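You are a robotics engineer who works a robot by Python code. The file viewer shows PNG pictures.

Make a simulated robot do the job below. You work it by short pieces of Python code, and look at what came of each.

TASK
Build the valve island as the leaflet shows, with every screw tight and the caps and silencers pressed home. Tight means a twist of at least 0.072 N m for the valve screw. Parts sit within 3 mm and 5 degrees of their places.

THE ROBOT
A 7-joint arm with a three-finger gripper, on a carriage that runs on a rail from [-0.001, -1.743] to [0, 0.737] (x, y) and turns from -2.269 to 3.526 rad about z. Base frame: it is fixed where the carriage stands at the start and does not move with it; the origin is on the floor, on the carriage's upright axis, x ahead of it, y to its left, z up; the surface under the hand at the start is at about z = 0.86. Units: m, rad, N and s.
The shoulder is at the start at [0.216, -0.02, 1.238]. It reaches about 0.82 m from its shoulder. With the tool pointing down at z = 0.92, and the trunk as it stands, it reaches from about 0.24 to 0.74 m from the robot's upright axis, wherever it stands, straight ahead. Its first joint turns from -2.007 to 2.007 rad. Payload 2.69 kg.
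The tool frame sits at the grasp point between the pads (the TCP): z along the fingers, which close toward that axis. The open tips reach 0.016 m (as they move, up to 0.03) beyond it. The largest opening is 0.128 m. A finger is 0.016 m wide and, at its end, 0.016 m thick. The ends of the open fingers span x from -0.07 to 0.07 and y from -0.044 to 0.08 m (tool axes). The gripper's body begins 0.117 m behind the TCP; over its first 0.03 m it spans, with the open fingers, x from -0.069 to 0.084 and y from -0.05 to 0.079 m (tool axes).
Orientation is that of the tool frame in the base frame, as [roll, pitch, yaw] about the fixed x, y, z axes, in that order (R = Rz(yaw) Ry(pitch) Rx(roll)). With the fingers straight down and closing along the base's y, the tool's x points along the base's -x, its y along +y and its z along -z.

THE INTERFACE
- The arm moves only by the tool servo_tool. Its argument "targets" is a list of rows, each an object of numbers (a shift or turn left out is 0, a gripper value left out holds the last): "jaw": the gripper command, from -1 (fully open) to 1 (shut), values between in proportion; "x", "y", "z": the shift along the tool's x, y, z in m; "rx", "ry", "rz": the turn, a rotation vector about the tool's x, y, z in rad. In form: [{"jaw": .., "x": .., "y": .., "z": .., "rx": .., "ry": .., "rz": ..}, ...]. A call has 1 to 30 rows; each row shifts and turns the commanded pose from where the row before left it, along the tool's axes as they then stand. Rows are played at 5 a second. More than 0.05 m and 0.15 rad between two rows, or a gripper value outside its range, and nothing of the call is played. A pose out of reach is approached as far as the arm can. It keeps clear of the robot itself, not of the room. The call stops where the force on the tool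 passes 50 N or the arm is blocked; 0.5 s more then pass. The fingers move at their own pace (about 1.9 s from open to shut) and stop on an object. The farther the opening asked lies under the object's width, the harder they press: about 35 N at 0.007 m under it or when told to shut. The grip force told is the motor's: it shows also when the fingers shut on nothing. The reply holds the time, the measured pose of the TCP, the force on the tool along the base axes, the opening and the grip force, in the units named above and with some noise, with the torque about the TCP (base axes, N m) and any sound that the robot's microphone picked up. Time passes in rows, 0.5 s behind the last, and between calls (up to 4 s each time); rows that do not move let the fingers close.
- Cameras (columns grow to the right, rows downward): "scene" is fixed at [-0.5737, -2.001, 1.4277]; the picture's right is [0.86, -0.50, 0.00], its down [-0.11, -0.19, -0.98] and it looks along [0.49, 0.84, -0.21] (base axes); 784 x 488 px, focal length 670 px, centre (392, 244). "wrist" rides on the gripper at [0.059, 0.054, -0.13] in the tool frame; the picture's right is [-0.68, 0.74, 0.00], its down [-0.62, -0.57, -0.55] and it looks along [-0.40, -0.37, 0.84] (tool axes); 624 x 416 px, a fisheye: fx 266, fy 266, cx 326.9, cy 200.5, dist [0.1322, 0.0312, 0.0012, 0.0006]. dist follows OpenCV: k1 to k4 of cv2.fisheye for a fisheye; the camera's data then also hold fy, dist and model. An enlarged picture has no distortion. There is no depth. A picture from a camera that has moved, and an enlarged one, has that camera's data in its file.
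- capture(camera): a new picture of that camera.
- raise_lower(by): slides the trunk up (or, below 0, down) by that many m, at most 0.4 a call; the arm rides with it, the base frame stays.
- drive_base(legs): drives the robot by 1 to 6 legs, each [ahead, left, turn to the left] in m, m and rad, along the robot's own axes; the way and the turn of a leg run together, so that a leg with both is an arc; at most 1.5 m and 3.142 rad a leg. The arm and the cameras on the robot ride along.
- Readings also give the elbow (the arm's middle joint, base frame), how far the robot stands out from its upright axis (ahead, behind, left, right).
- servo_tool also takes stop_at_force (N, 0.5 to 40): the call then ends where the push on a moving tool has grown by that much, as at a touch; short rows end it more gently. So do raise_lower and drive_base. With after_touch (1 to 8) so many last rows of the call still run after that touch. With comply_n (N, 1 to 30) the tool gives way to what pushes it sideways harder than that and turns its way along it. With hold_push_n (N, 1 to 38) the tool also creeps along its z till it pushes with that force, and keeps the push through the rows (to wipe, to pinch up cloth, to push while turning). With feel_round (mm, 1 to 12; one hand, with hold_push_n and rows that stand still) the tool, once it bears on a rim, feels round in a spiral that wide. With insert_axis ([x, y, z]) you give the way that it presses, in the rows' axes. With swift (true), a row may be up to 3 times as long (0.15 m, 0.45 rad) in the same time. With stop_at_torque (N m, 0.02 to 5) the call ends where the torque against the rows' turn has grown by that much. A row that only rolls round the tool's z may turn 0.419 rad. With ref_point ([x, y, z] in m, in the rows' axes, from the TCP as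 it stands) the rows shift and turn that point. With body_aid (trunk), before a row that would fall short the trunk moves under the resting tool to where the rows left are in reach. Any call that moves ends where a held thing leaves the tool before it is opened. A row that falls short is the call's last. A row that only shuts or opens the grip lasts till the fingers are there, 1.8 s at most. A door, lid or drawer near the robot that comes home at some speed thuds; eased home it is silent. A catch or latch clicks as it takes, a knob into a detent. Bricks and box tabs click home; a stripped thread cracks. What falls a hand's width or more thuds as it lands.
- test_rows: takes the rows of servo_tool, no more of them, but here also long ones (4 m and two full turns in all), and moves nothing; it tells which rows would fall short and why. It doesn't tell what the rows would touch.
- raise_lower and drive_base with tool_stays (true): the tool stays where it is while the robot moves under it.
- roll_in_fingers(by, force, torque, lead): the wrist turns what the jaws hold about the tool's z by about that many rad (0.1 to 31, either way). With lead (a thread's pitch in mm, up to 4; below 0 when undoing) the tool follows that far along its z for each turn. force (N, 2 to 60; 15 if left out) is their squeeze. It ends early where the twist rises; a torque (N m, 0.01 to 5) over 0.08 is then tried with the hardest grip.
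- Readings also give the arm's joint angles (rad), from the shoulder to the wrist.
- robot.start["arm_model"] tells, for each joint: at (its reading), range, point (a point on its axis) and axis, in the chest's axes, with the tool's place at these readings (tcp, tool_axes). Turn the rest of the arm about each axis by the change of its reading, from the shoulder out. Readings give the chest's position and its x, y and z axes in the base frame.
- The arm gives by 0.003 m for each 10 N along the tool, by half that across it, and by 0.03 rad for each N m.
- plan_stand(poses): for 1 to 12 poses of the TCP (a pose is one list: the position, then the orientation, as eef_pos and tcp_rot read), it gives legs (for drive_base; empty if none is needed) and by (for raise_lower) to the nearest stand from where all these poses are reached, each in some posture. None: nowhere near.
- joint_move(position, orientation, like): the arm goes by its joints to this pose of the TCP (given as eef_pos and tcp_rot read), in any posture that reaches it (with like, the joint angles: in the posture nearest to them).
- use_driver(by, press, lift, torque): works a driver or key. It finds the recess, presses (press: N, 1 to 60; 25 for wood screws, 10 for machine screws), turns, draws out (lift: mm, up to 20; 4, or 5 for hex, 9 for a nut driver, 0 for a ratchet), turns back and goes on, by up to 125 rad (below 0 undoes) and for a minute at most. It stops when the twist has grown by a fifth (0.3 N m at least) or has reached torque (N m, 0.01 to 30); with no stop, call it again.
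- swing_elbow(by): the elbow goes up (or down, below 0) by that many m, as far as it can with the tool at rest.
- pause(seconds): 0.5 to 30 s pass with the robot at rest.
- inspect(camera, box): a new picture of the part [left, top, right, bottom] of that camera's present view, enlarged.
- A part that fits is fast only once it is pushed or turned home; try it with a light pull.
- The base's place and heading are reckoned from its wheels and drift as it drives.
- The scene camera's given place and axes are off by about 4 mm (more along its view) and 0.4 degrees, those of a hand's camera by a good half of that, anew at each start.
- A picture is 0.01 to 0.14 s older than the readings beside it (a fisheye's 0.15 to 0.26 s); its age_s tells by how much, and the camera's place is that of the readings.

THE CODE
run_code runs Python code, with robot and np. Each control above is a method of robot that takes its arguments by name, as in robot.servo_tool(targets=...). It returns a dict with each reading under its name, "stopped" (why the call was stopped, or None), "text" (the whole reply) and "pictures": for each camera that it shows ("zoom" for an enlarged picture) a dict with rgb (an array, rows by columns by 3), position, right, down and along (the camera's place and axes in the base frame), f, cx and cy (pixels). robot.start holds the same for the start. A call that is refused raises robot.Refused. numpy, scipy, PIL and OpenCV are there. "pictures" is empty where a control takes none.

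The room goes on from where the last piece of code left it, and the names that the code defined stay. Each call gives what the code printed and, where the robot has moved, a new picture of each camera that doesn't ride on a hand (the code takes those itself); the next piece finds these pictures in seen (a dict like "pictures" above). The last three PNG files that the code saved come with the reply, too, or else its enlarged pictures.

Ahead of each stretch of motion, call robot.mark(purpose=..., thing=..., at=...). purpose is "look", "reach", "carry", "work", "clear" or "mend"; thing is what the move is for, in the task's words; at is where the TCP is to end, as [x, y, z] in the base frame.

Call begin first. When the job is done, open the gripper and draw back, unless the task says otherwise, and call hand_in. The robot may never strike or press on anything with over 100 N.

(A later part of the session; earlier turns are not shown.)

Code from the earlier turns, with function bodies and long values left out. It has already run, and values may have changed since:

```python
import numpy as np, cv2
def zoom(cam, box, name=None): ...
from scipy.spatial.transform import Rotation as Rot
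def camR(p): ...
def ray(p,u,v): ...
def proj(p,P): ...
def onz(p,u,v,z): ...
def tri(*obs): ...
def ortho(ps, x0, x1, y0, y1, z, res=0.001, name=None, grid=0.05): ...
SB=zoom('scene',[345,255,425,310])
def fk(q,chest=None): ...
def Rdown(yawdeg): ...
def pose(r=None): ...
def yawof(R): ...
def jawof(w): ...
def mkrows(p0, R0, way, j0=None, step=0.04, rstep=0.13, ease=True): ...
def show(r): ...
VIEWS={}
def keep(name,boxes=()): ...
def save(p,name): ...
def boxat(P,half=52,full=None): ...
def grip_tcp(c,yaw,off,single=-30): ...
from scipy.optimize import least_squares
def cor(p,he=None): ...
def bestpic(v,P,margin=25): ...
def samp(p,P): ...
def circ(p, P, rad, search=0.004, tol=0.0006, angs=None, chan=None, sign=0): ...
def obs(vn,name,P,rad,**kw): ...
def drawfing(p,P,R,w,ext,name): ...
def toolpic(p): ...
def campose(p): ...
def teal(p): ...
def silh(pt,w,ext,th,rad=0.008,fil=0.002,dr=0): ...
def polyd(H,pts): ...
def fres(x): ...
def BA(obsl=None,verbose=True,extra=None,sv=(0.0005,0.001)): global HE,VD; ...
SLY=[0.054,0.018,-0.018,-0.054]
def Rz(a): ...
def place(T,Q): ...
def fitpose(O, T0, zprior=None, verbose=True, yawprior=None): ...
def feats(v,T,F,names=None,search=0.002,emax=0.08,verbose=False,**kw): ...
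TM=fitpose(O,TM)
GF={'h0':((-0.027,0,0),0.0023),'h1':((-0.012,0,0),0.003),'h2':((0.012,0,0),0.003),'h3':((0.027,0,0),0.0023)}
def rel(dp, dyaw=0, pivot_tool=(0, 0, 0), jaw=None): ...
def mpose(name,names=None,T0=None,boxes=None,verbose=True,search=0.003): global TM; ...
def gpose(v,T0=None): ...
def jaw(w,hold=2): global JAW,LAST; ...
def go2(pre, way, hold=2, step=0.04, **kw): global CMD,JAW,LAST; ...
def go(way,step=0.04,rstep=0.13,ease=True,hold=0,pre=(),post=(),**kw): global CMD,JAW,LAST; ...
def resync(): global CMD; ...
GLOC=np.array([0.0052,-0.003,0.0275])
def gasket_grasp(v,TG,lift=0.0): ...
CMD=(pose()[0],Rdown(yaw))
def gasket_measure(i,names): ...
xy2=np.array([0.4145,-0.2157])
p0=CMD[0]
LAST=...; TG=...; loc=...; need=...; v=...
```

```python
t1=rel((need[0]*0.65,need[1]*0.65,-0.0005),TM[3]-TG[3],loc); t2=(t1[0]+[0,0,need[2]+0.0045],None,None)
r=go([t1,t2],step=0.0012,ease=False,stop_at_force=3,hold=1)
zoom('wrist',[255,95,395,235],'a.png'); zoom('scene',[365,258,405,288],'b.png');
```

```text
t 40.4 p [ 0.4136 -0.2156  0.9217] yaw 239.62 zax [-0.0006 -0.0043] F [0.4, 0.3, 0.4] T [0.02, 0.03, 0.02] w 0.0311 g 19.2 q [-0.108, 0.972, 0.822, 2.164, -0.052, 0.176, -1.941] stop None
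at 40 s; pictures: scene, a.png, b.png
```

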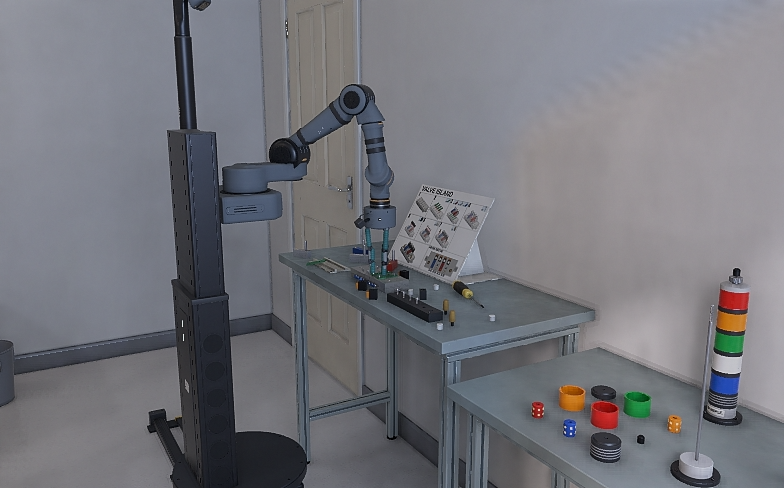

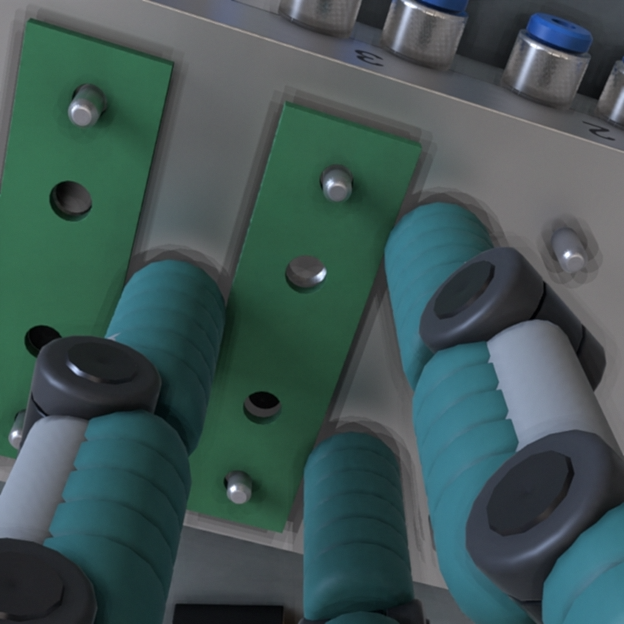

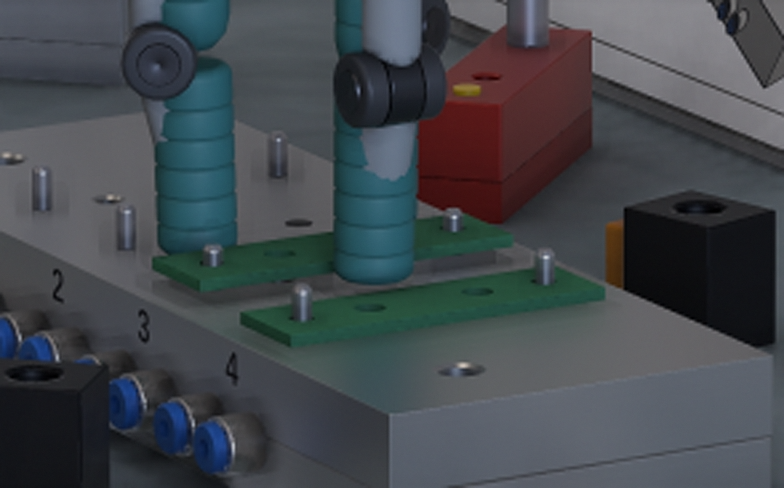

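```python
SL=zoom('scene',[380,175,510,290])
# scene offset from the manifold corner (true place known from the wrist)
SB2=SB; true=np.array([0.4146-0.042,-0.204+0.115,0.890]); uv=proj(SB2,true); print('scene px offset',(np.array([87,111])-uv)/SB2['f'])
off=(np.array([87,111])-uv)/SB2['f']
def sray(p,u,v): return ray(p,u-off[0]*p['f'],v-off[1]*p['f'])
def sony(p,u,v,y):
    o,d=sray(p,u,v); return o+d*(y-o[1])/d[1]
def sonz(p,u,v,z):
    o,d=sray(p,u,v); return o+d*(z-o[2])/d[2]
print('leaflet top left',sony(SL,296,40,0.058),'bottom left',sony(SL,147,353,0.058),'top right',sony(SL,603,98,-0.37))
p0,R0=CMD
for tgt in [(0.7245,0.117,0.889),(0.716,0.117,0.889),(0.716,0.13,0.99)]:
    r=robot.test_rows(targets=mkrows(p0,R0,[((0.45,-0.1,0.99),None,None),((0.62,0.14,0.99),None,None),(tgt,Rdown(235.7),None)],step=0.05)); print(tgt,r['text'])
```

```text
scene px offset [0.0048 0.0039]
leaflet top left [0.7422 0.058  1.1239] bottom left [0.5939 0.058  0.8646] top right [ 0.7359 -0.37    1.1276]
(0.7245, 0.117, 0.889) every row is in reach
(0.716, 0.117, 0.889) every row is in reach
(0.716, 0.13, 0.99) every row is in reach
at 40 s; pictures: scene, 190_zoom.png
```

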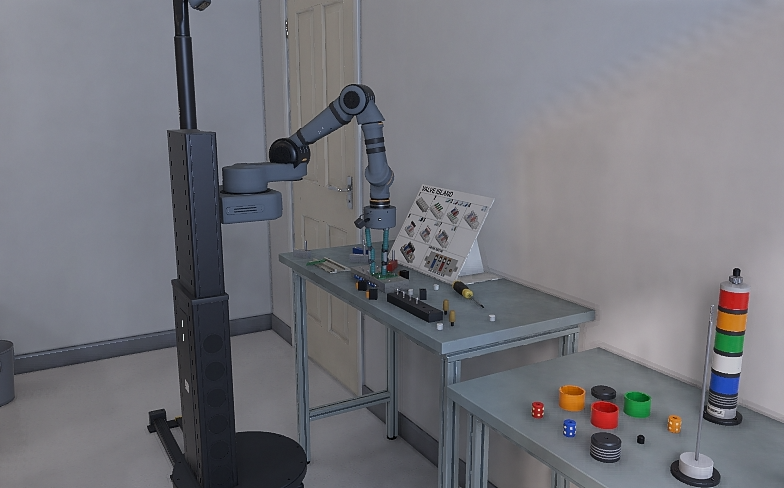

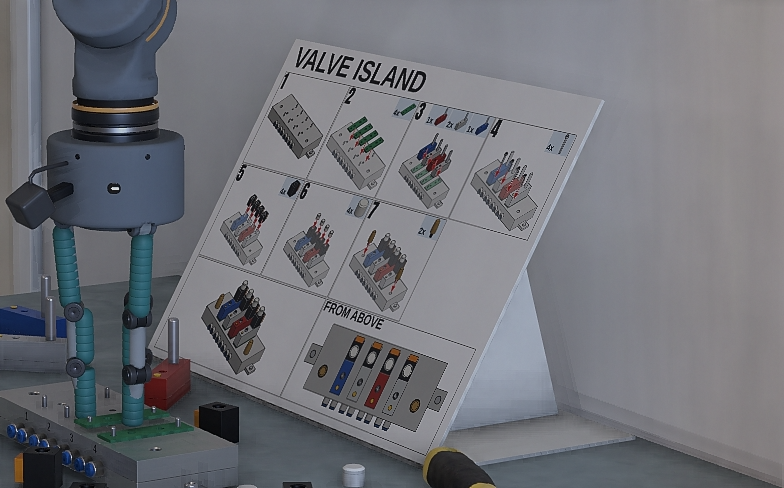

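```python
def gasket_release(down=0.001):
    p0=CMD[0].copy()
    robot.mark(purpose='clear',thing='gasket',at=[p0[0],p0[1],0.96])
    return go([(p0+[0,0,0.035],None,None)],pre=[{'z':down},{'jaw':jawof(0.036)},{},{'z':-0.004}])
r=gasket_release()
robot.mark(purpose='reach',thing='gasket',at=[0.7245,0.117,0.89])
r=go([((0.44,-0.13,0.985),None,None),((0.58,0.11,0.985),Rdown(235.7),jawof(0.062)),((0.66,0.135,0.97),None,None),((0.7245,0.125,0.93),None,None),((0.7245,0.119,0.908),None,None)],hold=2)
v=keep('gD',[[240,75,395,230]]); save(v['full'],'a.png'); save(v['z'][0],'b.png')
zoom('scene',[340,150,450,290],'c.png');
print(campose(v['full'])[0])
```

```text
t 42.1 p [ 0.4137 -0.2168  0.9574] yaw 239.62 zax [ 0.0002 -0.0048] F [0.2, 0.6, 0.4] T [-0.03, 0.0, 0.03] w 0.0356 g 0.1 q [-0.093, 0.953, 0.698, 2.199, -0.073, 0.278, -1.965] stop None
t 45.8 p [0.724  0.1209 0.9069] yaw 235.95 zax [-0.0039 -0.0046] F [-0.4, 0.7, -0.8] T [0.01, 0.01, -0.01] w 0.0613 g 0.1 q [-0.211, 0.04, 1.52, 0.414, -0.415, 1.433, -1.215] stop None
[0.7238 0.1189 0.9064]
at 46 s; pictures: scene, a.png, b.png, c.png
```

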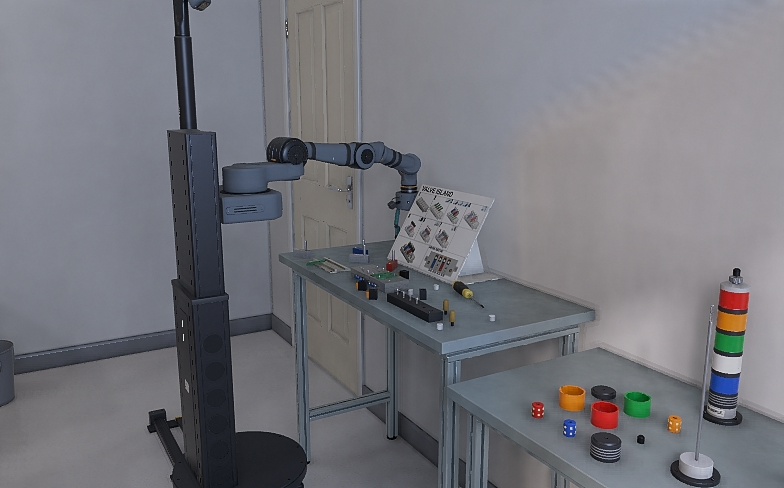

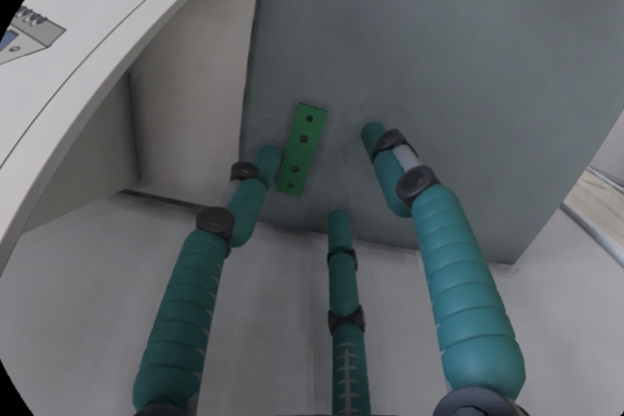

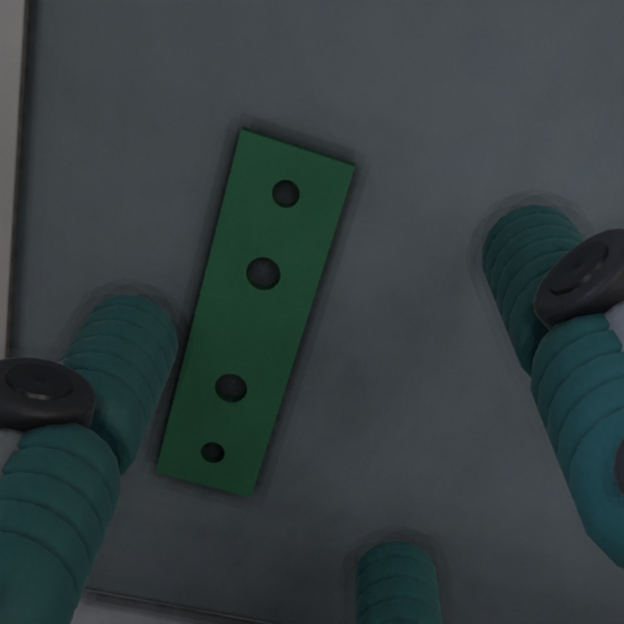

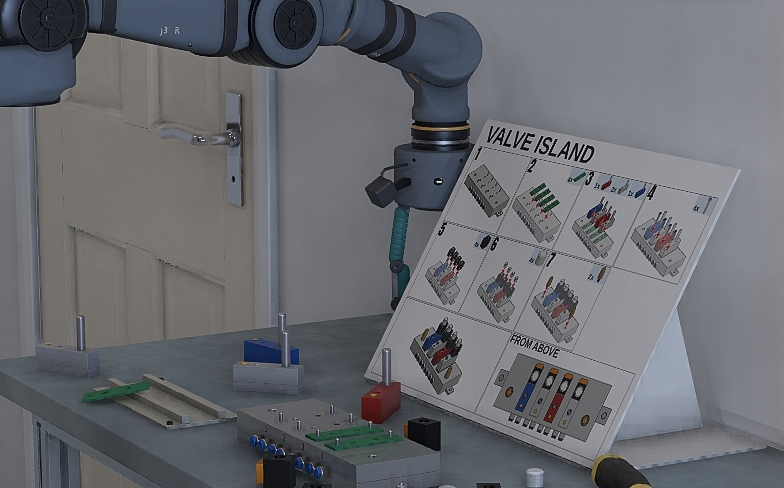

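```python
TG=np.r_[0.7233,0.0994,0.862,np.radians(-4.3)]
O=feats(v,TG,GF,chan=(-0.5,1,-0.5),search=0.005); TG=fitpose(O,TG)
Pc,Rc=campose(v['full']); print(Rc.T@(TG[:3]-Pc))
def level():
    global CMD
    R=pose()[1]; CMD=(CMD[0],R)
level(); yaw=np.degrees(TG[3])+240+(yawof(pose()[1])-yawof(Rc))
G2=GLOC/np.linalg.norm(GLOC[:2])*0.017; G2[2]=GLOC[2]
need=TG[:3]-(Pc+Rdown(yaw)@G2); print('need',need,yaw)
t=(CMD[0]+need+[0,0,0.0025],Rdown(yaw),None)
go([t],step=0.015)
r=go([(t[0]-[0,0,0.007],None,None)],step=0.0008,ease=False,stop_at_force=2.5)
zoom('wrist',[240,85,395,240],'a.png');
```

```text
fit [0.7229 0.0984 0.8615] yaw -4.41 res mm {'h0': 0.0, 'h1': 0.01, 'h2': 0.02, 'h3': 0.02}
[ 0.0172 -0.0107  0.045 ]
need [ 0.0003 -0.0035 -0.0174] 235.63441977329137
t 46.6 p [0.7241 0.1158 0.8921] yaw 235.44 zax [0.0023 0.0045] F [0.6, 0.5, 0.0] T [0.03, 0.0, 0.0] w 0.0613 g 0.1 q [-0.211, 0.051, 1.546, 0.417, -0.391, 1.389, -1.203] stop None
t 48.5 p [0.725  0.1171 0.8894] yaw 235.44 zax [0.0023 0.0045] F [-0.1, -0.6, 0.6] T [-0.04, 0.03, -0.03] w 0.0613 g 0.0 q [-0.197, 0.033, 1.574, 0.37, -0.401, 1.414, -1.208] stop stopped in row 7: the force on the tool changed by as much as was asked; the commanded pose now lies on the row's line, as far along as the tool got
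at 48 s; pictures: scene, a.png
```

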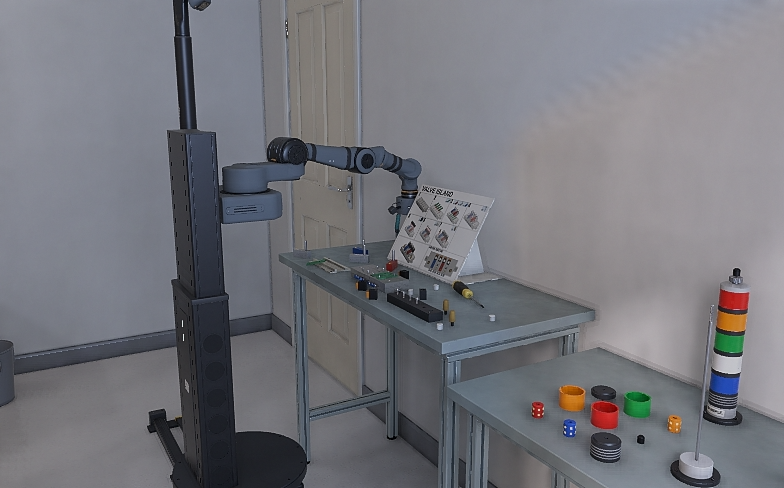

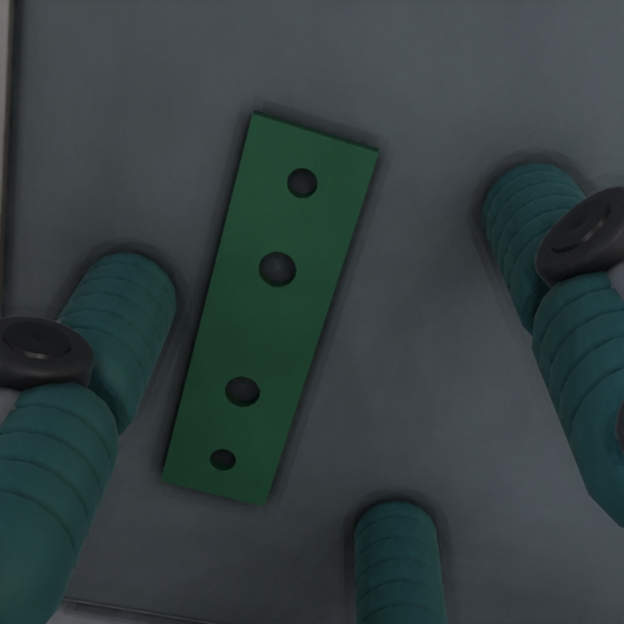

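```python
def tilted(yaw,zx,zy): return Rot.from_rotvec([zy,-zx,0]).as_matrix()@Rdown(yaw)
CMD=(CMD[0],tilted(yaw,0.0035,0.0026)); print(CMD[1][:,2])
p0=CMD[0].copy()
r=go([(p0-[0,0,0.0002],Rdown(yaw),jawof(0.045)),(p0-[0,0,0.0007],None,jawof(0.027))],step=0.00015,rstep=0.002,ease=False,hold=3)
zoom('wrist',[255,95,395,235],'a.png');
```

```text
[ 0.0035  0.0026 -1.    ]
t 51.8 p [0.7229 0.1172 0.8895] yaw 235.38 zax [ 0.0005 -0.0003] F [0.1, 0.6, 2.9] T [0.02, 0.04, 0.01] w 0.0313 g 20.8 q [-0.192, 0.021, 1.613, 0.29, -0.424, 1.468, -1.223] stop None
at 52 s; pictures: scene, a.png
```

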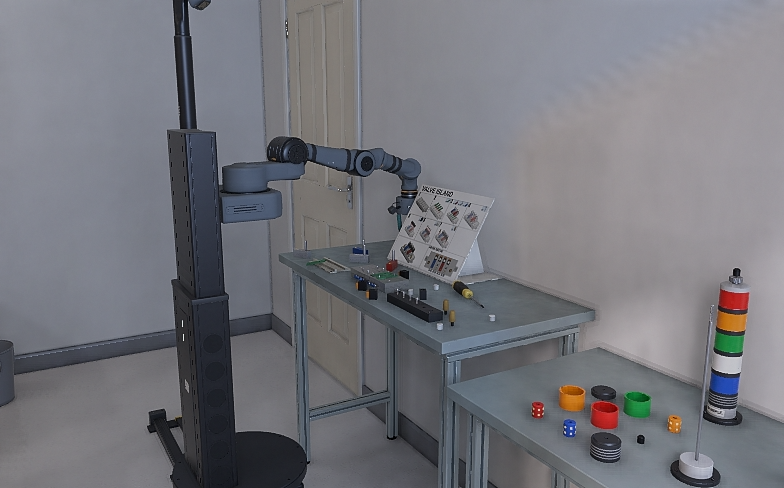

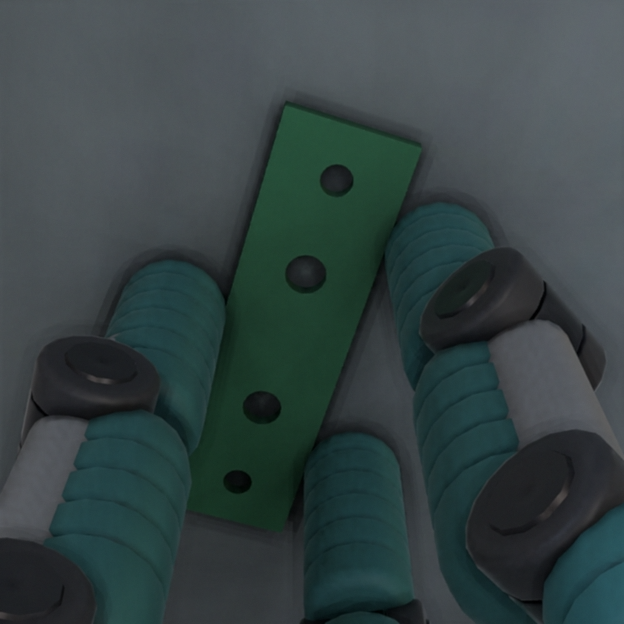

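```python
xy2=np.array([0.4137,-0.180]); p0=CMD[0]
robot.mark(purpose='carry',thing='gasket',at=[*xy2,0.921])
r=go([(p0+[-0.005,0.006,0.025],None,None),((0.66,0.135,0.97),None,None),((0.57,0.10,0.985),None,None),((xy2[0]+0.012,xy2[1]+0.04,0.985),Rdown(240),None),((*xy2,0.955),None,None),((*xy2,0.9305),None,None)],hold=2)
v,TG,loc,need=gasket_measure(1,['port0','scr0','silL','silR']); save(v['full'],'b.png'); print(CMD[0])
```

```text
t 55.8 p [ 0.4128 -0.177   0.9303] yaw 239.85 zax [ 0.0009 -0.0017] F [0.6, -0.3, -0.1] T [0.0, -0.01, 0.04] w 0.0313 g 19.4 q [-0.883, 1.751, 0.918, 1.73, -0.147, 0.567, -2.053] stop None
  fit [ 0.4142 -0.2052  0.8922] yaw -0.04 res mm {'silL': 0.0, 'silR': 0.0}
  fit [ 0.4135 -0.1855  0.9047] yaw -0.24 res mm {'h0': 0.01, 'h1': 0.01, 'h2': 0.01, 'h3': 0.01}
  in tool [ 0.0051 -0.0033  0.0274]
need [ 0.0007 -0.0017 -0.0124] 0.19835549605316832
[ 0.4137 -0.18    0.9305]
at 56 s; pictures: scene, a.png, b.png
```

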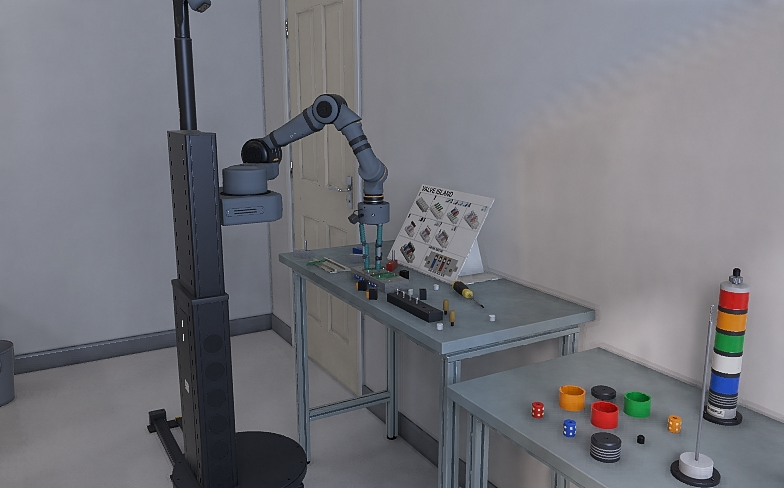

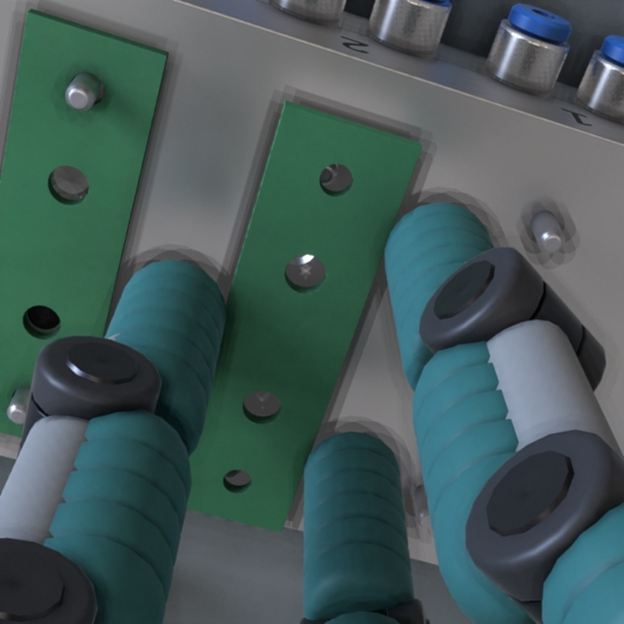

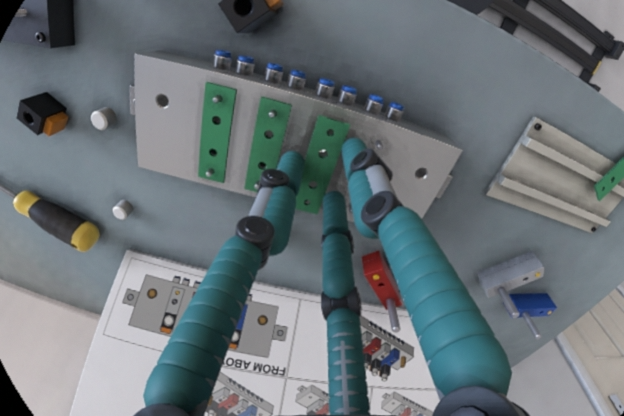

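```python
def gasket_insert(gain=0.8):
    t1=rel((need[0]*gain,need[1]*gain,-0.0003),(TM[3]-TG[3])*0.7,loc); t2=(t1[0]+[0,0,need[2]+0.0046],None,None)
    r=go([t1,t2],step=0.0011,ease=False,stop_at_force=3,hold=1)
    zoom('wrist',[255,95,395,235],'a.png'); zoom('scene',[360,255,400,285],'b.png'); return r
r=gasket_insert()
```

```text
t 58.0 p [ 0.4151 -0.1799  0.9225] yaw 239.74 zax [ 0.0009 -0.0017] F [0.5, 0.3, 0.2] T [-0.04, 0.02, -0.04] w 0.0313 g 20.3 q [-0.876, 1.745, 0.941, 1.721, -0.143, 0.553, -2.051] stop None
at 58 s; pictures: scene, a.png, b.png
```

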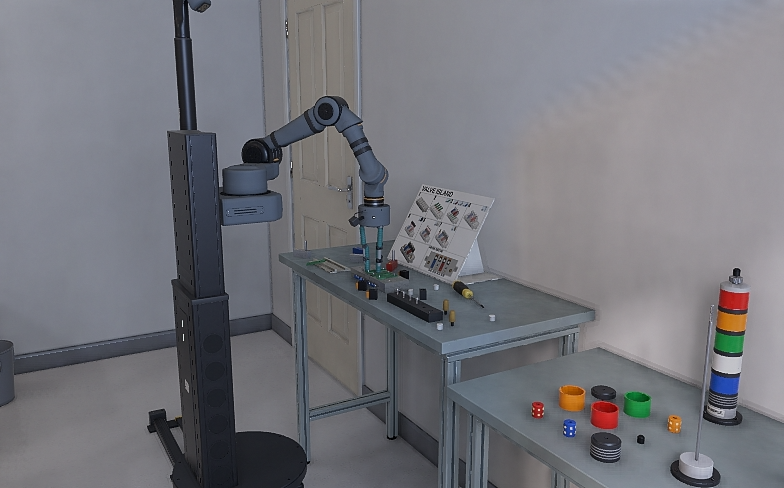

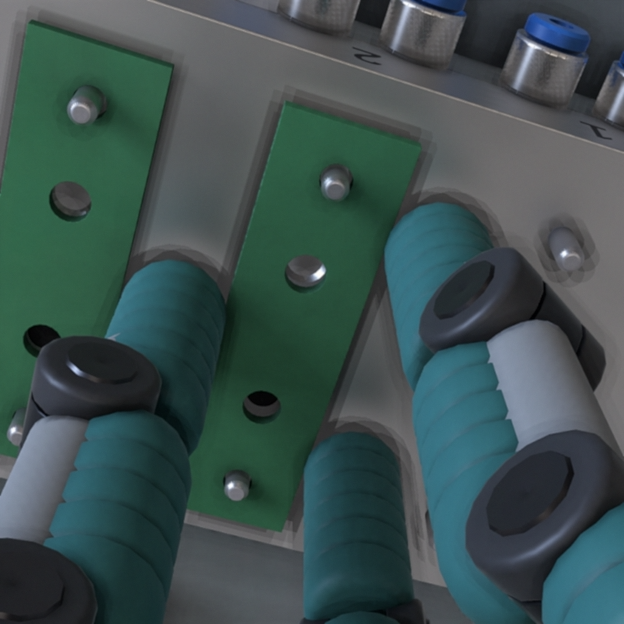

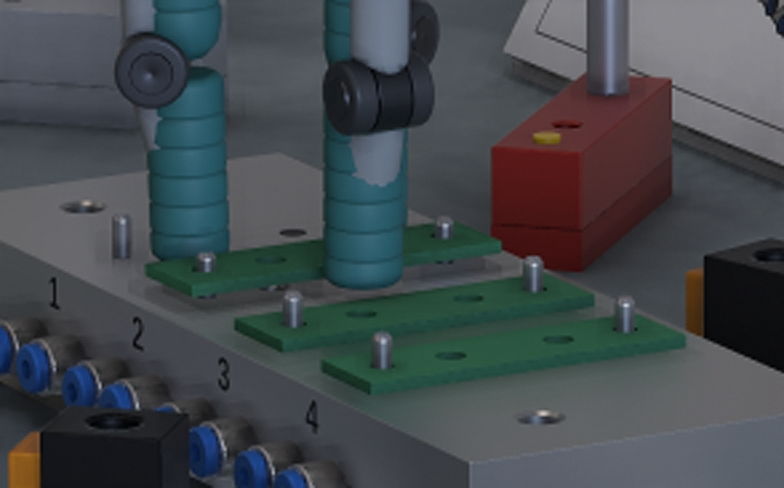

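```python
SA2=zoom('scene',[300,250,350,281],'a.png')
pA=VIEWS['gB']['z'][3]; save(pA,'b.png')
pA2=zoom('wrist',[520,110,624,240],'c.png')
```

```text
at 58 s; pictures: a.png, b.png, c.png
```

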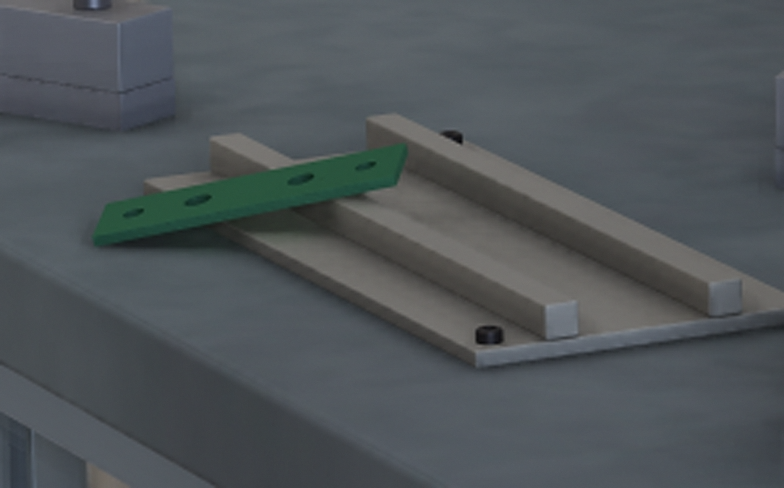

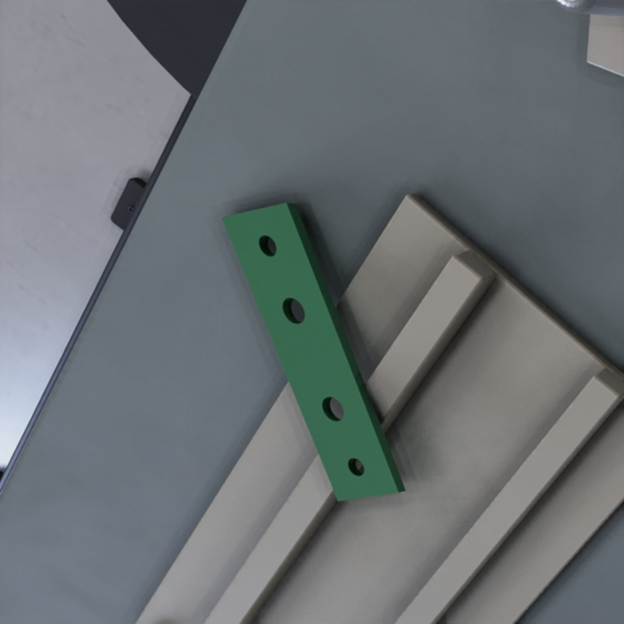

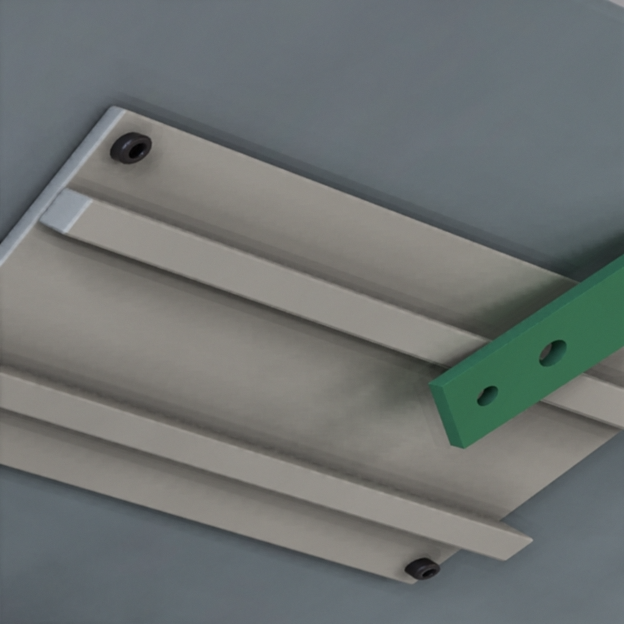

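```python
GP={'h0':(-0.027,0,0),'h1':(-0.012,0,0),'h2':(0.012,0,0),'h3':(0.027,0,0),'c00':(-0.035,-0.01,0),'c01':(-0.035,0.01,0),'c10':(0.035,-0.01,0),'c11':(0.035,0.01,0)}
oA=[(cor(pA),{'h0':(267,245),'h1':(293,310),'h2':(333,408),'h3':(356,466),'c00':(222,217),'c01':(286,203),'c10':(337,501),'c11':(398,491)}),
    (cor(pA2),{'h2':(553,353),'h3':(487,395),'c10':(442,385),'c11':(462,447)}),
    (SA2,{'h0':(133,213),'h1':(198,200),'h2':(301,179),'h3':(365,166),'c00':(95,236),'c01':(106,204),'c10':(396,176),'c11':(407,144)})]
def gR(x): return Rot.from_euler('y',-x[3]).as_matrix()@Rot.from_euler('x',x[4]).as_matrix()@Rz(x[5])
def f(x):
    res=[]
    for k,(p,d) in enumerate(oA):
        for n,uv in d.items():
            P=x[:3]+gR(x)@np.array(GP[n])
            if k==2: res+=list((proj(p,P)+(off+x[6:8])*p['f']-uv)/1.5)
            else: res+=list((proj(p,P+x[8+3*k:11+3*k])-uv)/1.0)
    return np.r_[res,x[6:8]/0.0005,x[8:]/0.002]
s=least_squares(f,np.r_[0.333,0.108,0.87,0.25,0,-0.75,np.zeros(8)],x_scale=0.001,loss='soft_l1'); print(s.x,np.degrees(s.x[3:6]),np.abs(s.fun).max())
xA=s.x[:6].copy()
for n in GP: print(n,xA[:3]+gR(xA)@np.array(GP[n]))
RA=gR(xA)@Rdown(240); PA=xA[:3]-RA@np.array([0.0052,-0.003,0.027]); print(PA,RA[:,2])
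p0,R0=CMD
r=robot.test_rows(targets=mkrows(p0,R0,[((0.41,-0.1,0.98),None,None),(PA-RA[:,2]*0.05,RA,None),(PA,None,None)],step=0.04)); print(r['text'])
```

```text
[ 0.335   0.1083  0.8707  0.253  -0.0075 -0.5826  0.0001 -0.0003 -0.0007  0.0011 -0.0008 -0.0005 -0.0011 -0.0013] [ 14.4957  -0.4324 -33.383 ] 2.1419035975081044
h0 [0.3132 0.1232 0.865 ]
h1 [0.3253 0.1149 0.8681]
h2 [0.3447 0.1017 0.8733]
h3 [0.3568 0.0934 0.8765]
c00 [0.3014 0.1192 0.8619]
c01 [0.3121 0.1359 0.8646]
c10 [0.3579 0.0807 0.8768]
c11 [0.3686 0.0974 0.8795]
[0.3315 0.1135 0.8976] [ 0.2503 -0.0075 -0.9681]
would fall short: row 8, 9, 10 (row 8: the arm would meet the robot's body; short by 0.011 m and 0.035 rad; another posture of the arm reaches the last pose; with body_aid the robot looks for a place from which the rows are in reach)
at 58 s; pictures: scene
```

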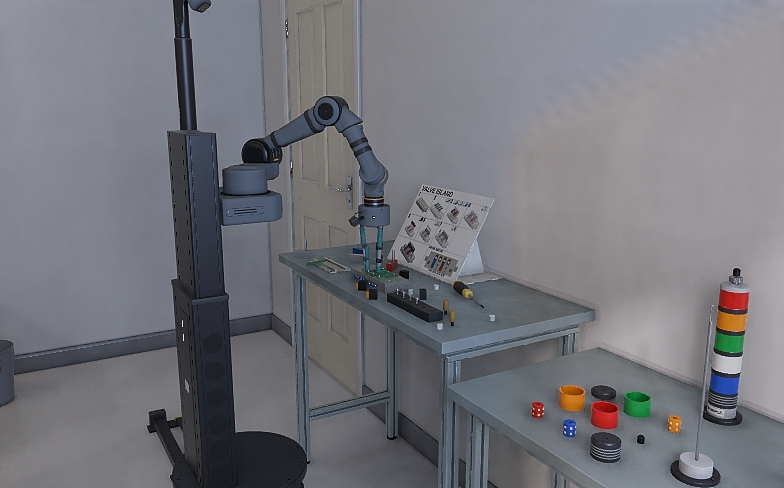

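```python
p0,R0=CMD
for via in [[(0.42,-0.12,0.97),(0.42,0.08,0.97)],[(0.44,-0.1,0.97),(0.46,0.12,0.97)],[(0.42,-0.12,0.965),(0.38,0.10,0.95)]]:
  for back in (0.02,0.035):
    r=robot.test_rows(targets=mkrows(p0,R0,[(w,None,None) for w in via]+[(PA-RA[:,2]*back,RA,None),(PA,None,None)],step=0.04)); print(via,back,r['text'])
def pl(P,R): return list(map(float,np.r_[P,Rot.from_matrix(R).as_euler('xyz')]))
print(robot.plan_stand(poses=[pl(PA,RA),pl(PA-RA[:,2]*0.04,RA)])['text'])
print(LAST['text'])
```

```text
[(0.42, -0.12, 0.97), (0.42, 0.08, 0.97)] 0.02 would fall short: row 12, 13, 14 (row 12: the arm would meet the robot's body; short by 0.014 m and 0.087 rad; another posture of the arm reaches the last pose; with body_aid the robot looks for a place from which the rows are in reach)
[(0.42, -0.12, 0.97), (0.42, 0.08, 0.97)] 0.035 would fall short: row 12, 13 (row 12: the arm would meet the robot's body; short by 0.02 m and 0.122 rad; another posture of the arm reaches the last pose; with body_aid the robot looks for a place from which the rows are in reach)
[(0.44, -0.1, 0.97), (0.46, 0.12, 0.97)] 0.02 every row is in reach
[(0.44, -0.1, 0.97), (0.46, 0.12, 0.97)] 0.035 every row is in reach
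[(0.42, -0.12, 0.965), (0.38, 0.1, 0.95)] 0.02 every row is in reach
[(0.42, -0.12, 0.965), (0.38, 0.1, 0.95)] 0.035 every row is in reach
legs: []
by: -0.2
clock: 58.0
eef_pos: [0.4151, -0.1799, 0.9225]
tcp_rot: [-3.14, -0.001, -2.099]
wrist_force: [0.5, 0.3, 0.2]
torque: [-0.04, 0.02, -0.04]
gripper_width: 0.0313
grasp_force: 20.3
joint angles: [-0.876, 1.745, 0.941, 1.721, -0.143, 0.553, -2.051]
elbow: [0.3227, -0.0707, 1.393]
joints allow a turn about the tool's z of: [5.061, -0.873]
trunk travel left (down, up): [-0.87, 0.12]
robot x, y, heading: [-0.0035, -0.0014, 0.002]
stands out: [0.482, 0.218, 0.947, 1.953]
chest position: [0.0003, 0.0007, 1.2524]
chest axes: [[1.0, 0.0, 0.0], [0.0, 1.0, 0.0], [0.0, 0.0, 1.0]]
at 58 s; pictures: scene
```

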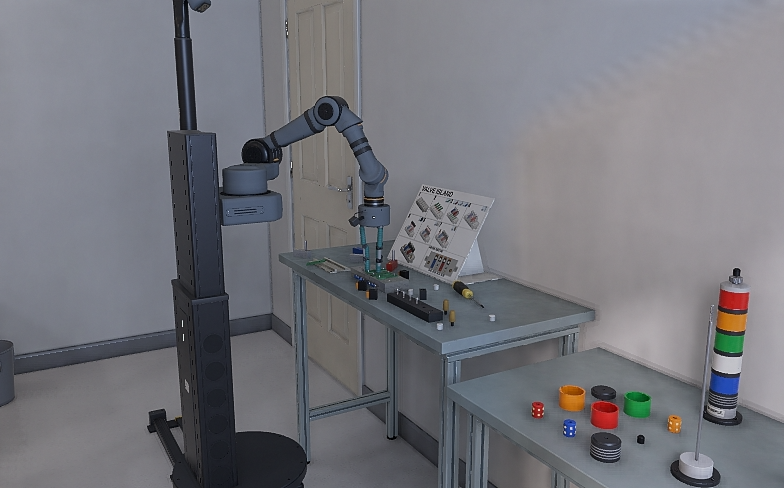

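```python
r=gasket_release(0.0012)
CMD=(pose()[0],CMD[1])
robot.mark(purpose='reach',thing='gasket',at=list(PA))
way=[((0.42,-0.12,0.965),None,jawof(0.042)),((0.38,0.10,0.95),None,None),(PA-RA[:,2]*0.02,RA,None)]
t=robot.test_rows(targets=mkrows(*CMD,way+[(PA,None,None)])); print(t['text'])
if t['text'].startswith('every'):
    r=go(way,hold=2)
    v=keep('gA',[[255,75,395,215]]); save(v['full'],'a.png'); save(v['z'][0],'b.png'); zoom('scene',[295,235,365,280],'c.png')
```

```text
t 59.8 p [ 0.4151 -0.1792  0.9581] yaw 239.85 zax [ 0.0026 -0.0027] F [-0.3, 0.5, -0.3] T [0.0, -0.01, 0.01] w 0.0357 g 0.1 q [-0.864, 1.733, 0.84, 1.751, -0.164, 0.634, -2.073] stop None
every row is in reach
t 63.2 p [0.3637 0.1057 0.94  ] yaw 231.08 zax [0.0712 0.0156] F [0.5, -0.1, 0.6] T [-0.03, -0.02, 0.0] w 0.0415 g 0.0 q [-1.649, 1.836, 0.819, 2.178, 0.304, 0.094, -1.426] stop stopped in row 11: the arm was blocked (arm near the robot's body); the commanded pose is now the measured one
at 63 s; pictures: scene, a.png, b.png, c.png
```

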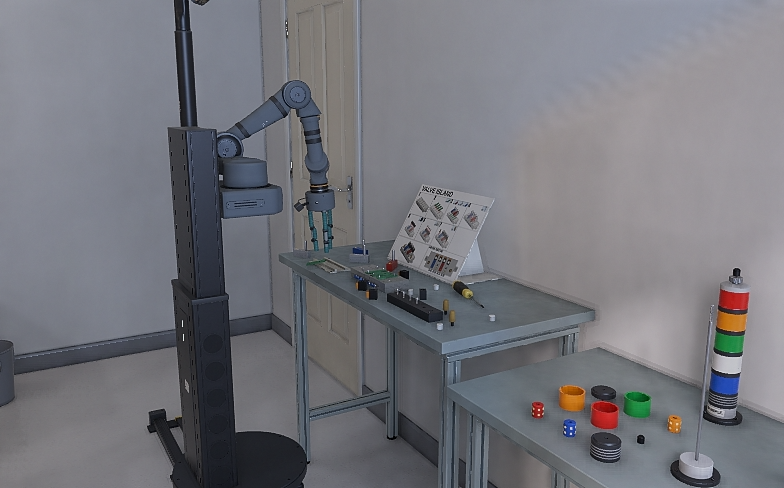

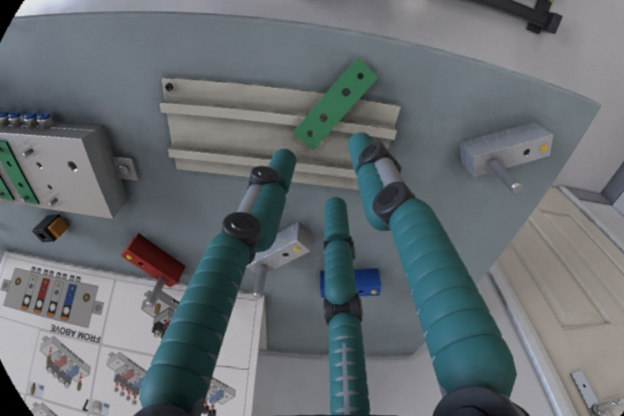

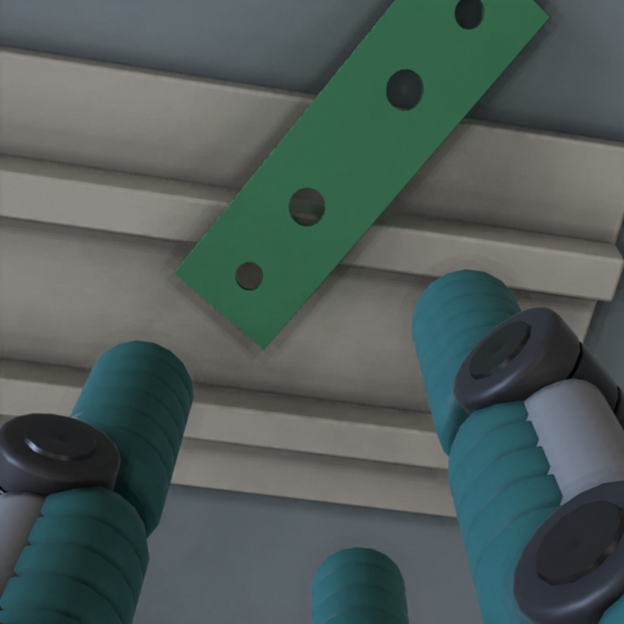

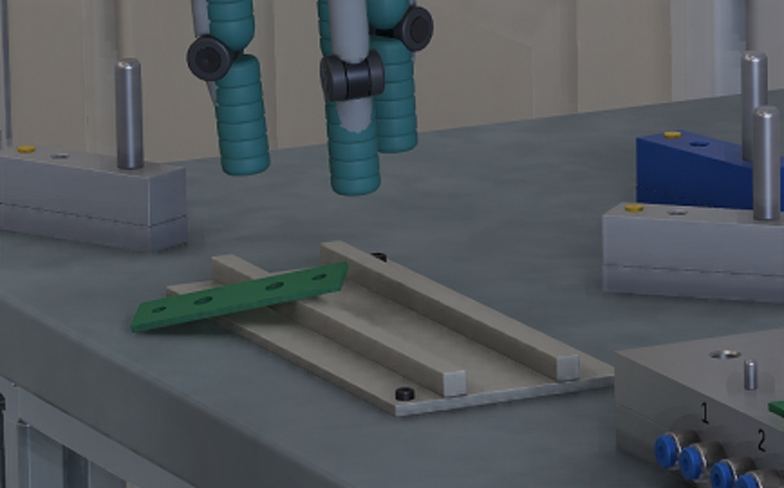

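```python
v=keep('gA0',[[285,50,395,160],[450,110,565,210],[110,220,200,320],[225,205,325,305],[305,240,395,320]])
robot.mark(purpose='mend',thing='gasket',at=list(pose()[0]))
r=robot.drive_base(legs=[[0,-0.2,0]],tool_stays=True); LAST=r; show(r); print(r['text'])
resync()
t=robot.test_rows(targets=mkrows(*CMD,[(PA-RA[:,2]*0.02,RA,None),(PA,None,None)])); print(t['text'])
v=keep('gA1',[[285,50,395,160]]); save(v['full'],'a.png')
```

```text
t 67.7 p [0.3641 0.1073 0.9393] yaw 230.97 zax [0.0694 0.0132] F [0.3, 0.9, 0.4] T [-0.03, 0.0, -0.01] w 0.0415 g 0.0 q [-1.162, 0.546, 0.796, 2.316, 0.731, -0.052, -0.977] stop None
clock: 67.7
eef_pos: [0.3641, 0.1073, 0.9393]
tcp_rot: [-3.096, 0.054, -2.252]
wrist_force: [0.3, 0.9, 0.4]
torque: [-0.03, 0.0, -0.01]
gripper_width: 0.0415
grasp_force: 0.0
joint angles: [-1.162, 0.546, 0.796, 2.316, 0.731, -0.052, -0.977]
elbow: [0.3079, 0.0761, 1.4494]
trunk travel left (down, up): [-0.891, 0.099]
robot x, y, heading: [-0.0017, -0.1979, -0.005]
stands out: [0.425, 0.219, 1.144, 1.756]
chest position: [0.0009, -0.1972, 1.2746]
chest axes: [[1.0, 0.0001, 0.0001], [-0.0001, 1.0, 0.0001], [-0.0001, -0.0001, 1.0]]
stops so far: 1
every row is in reach
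at 68 s; pictures: scene, a.png
```

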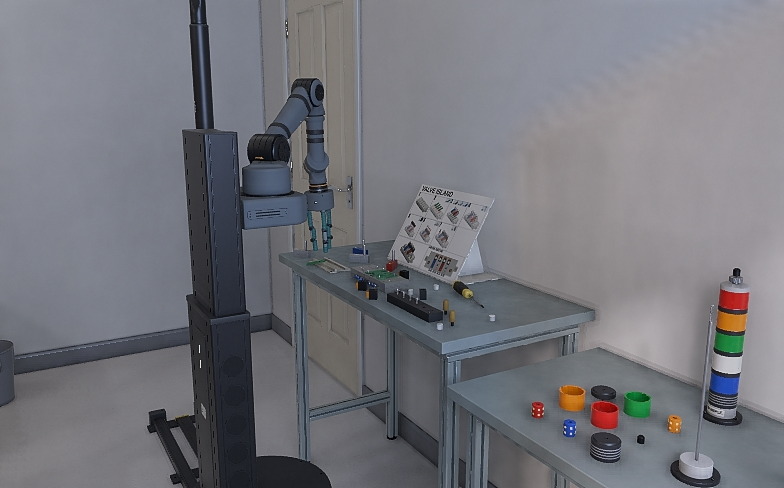

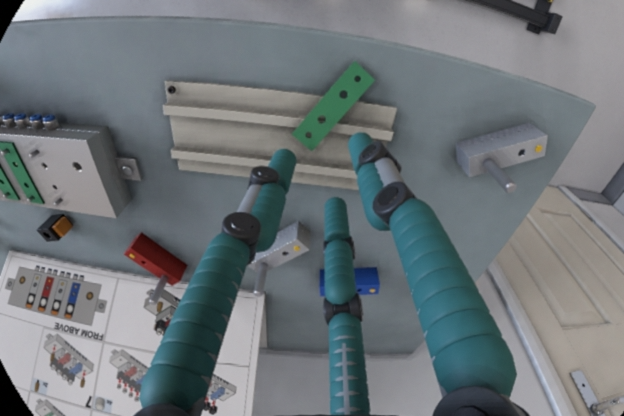

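```python
def xf(v,Q):
    # the view as seen in a frame turned by Q (world = Q @ new)
    def one(p):
        q=dict(p)
        for k in ('position','right','down','along'): q[k]=Q.T@np.array(p[k])
        return q
    return dict(full=one(v['full']),z=[one(p) for p in v['z']],r=v['r'])
QT=Rot.from_euler('y',-xA[3]).as_matrix()
def fitA(v):
    w=xf(v,QT); T=np.r_[QT.T@xA[:3],xA[5]]
    O=feats(w,T,GF,chan=(-0.5,1,-0.5),search=0.006); T=fitpose(O,T,verbose=False)
    O=feats(w,T,GF,chan=(-0.5,1,-0.5),search=0.001); T=fitpose(O,T)
    return QT@T[:3],QT@Rz(T[3])
cA,RgA=fitA(v); Pc,Rc=campose(v['full']); print(cA,Pc)
RA=RgA@Rdown(240); PA=cA-RA@np.array([0.0052,-0.003,0.027])+(CMD[0]-Pc)
robot.mark(purpose='reach',thing='gasket',at=list(PA))
r=go([(PA-RA[:,2]*0.015,RA,jawof(0.042))],hold=2)
v=keep('gA',[[255,75,395,215]]); save(v['z'][0],'a.png'); zoom('scene',[295,235,365,280],'c.png')
cA,RgA=fitA(v); Pc,Rc=campose(v['full']); print(Rc.T@(cA-Pc),np.degrees(Rot.from_matrix(Rc.T@RgA@Rdown(240)).as_rotvec()))
```

```text
fit [0.542  0.1073 0.7594] yaw -33.25 res mm {'h0': 0.01, 'h1': 0.01, 'h2': 0.01, 'h3': 0.01}
[0.3346 0.1073 0.8709] [0.3642 0.1071 0.9389]
t 69.5 p [0.3276 0.1128 0.9123] yaw 207.54 zax [0.2507 0.0006] F [-0.2, -0.3, -0.2] T [-0.01, -0.02, 0.0] w 0.0415 g 0.0 q [-1.868, 1.288, 0.972, 2.178, 0.625, -0.302, -0.361] stop None
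  fit [0.5435 0.1062 0.7599] yaw -33.23 res mm {'h0': 0.01, 'h1': 0.02, 'h2': 0.01, 'h3': 0.0}
[ 0.0047 -0.0036  0.0415] [ 0.0629 -0.1452  0.0648]
at 70 s; pictures: scene, a.png, c.png
```

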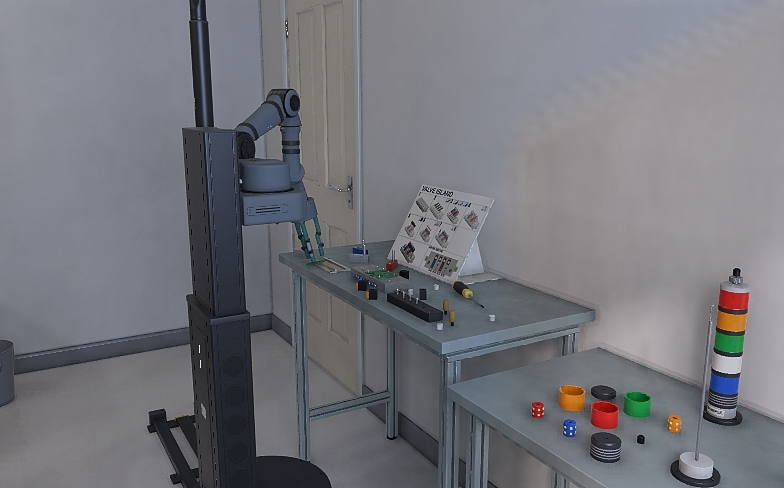

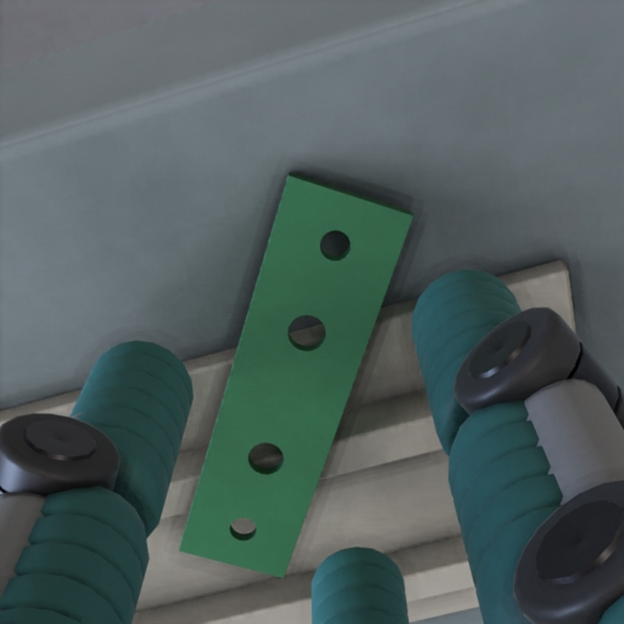

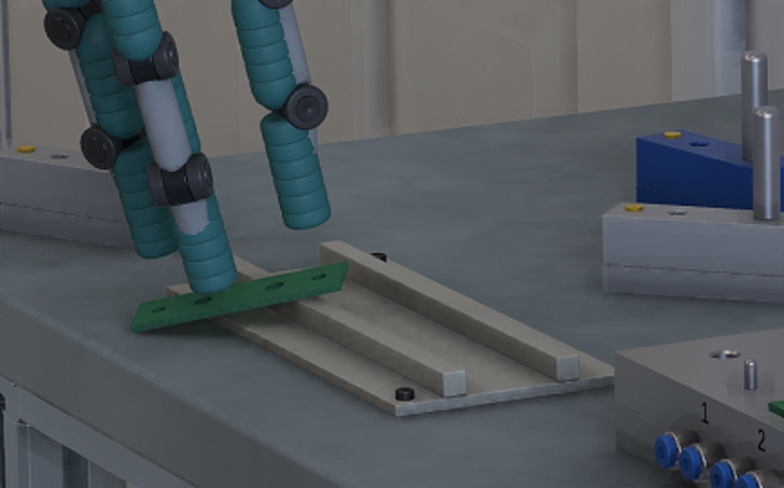

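```python
d=Rc.T@(cA-Pc)-np.array([0.0052,-0.003,0.0265])
r=go([(CMD[0]+CMD[1]@d,None,None)],step=0.003,stop_at_force=3,hold=1)
v=keep('gA',[[255,95,395,235]]); cA,RgA=fitA(v); Pc,Rc=campose(v['full']); l=Rc.T@(cA-Pc); print(l)
if not r['stopped'] and 0.025<l[2]<0.0276:
    r=jaw(0.027,hold=3)
zoom('wrist',[255,95,395,235],'a.png'); zoom('scene',[300,245,345,278],'c.png');
```

```text
t 71.5 p [0.332  0.112  0.8988] yaw 207.54 zax [0.2507 0.0006] F [0.1, -0.2, 0.7] T [0.02, -0.01, -0.01] w 0.0415 g 0.1 q [-1.869, 1.3, 1.026, 2.136, 0.597, -0.312, -0.337] stop None
  fit [0.5428 0.1063 0.7608] yaw -33.08 res mm {'h0': 0.04, 'h1': 0.06, 'h2': 0.01, 'h3': 0.02}
[ 0.0057 -0.0028  0.026 ]
t 72.9 p [0.332  0.1121 0.8987] yaw 207.54 zax [0.2507 0.0006] F [0.0, 0.4, 0.5] T [0.03, -0.05, -0.01] w 0.0311 g 19.9 q [-1.869, 1.3, 1.026, 2.136, 0.597, -0.312, -0.337] stop None
at 73 s; pictures: scene, a.png, c.png
```

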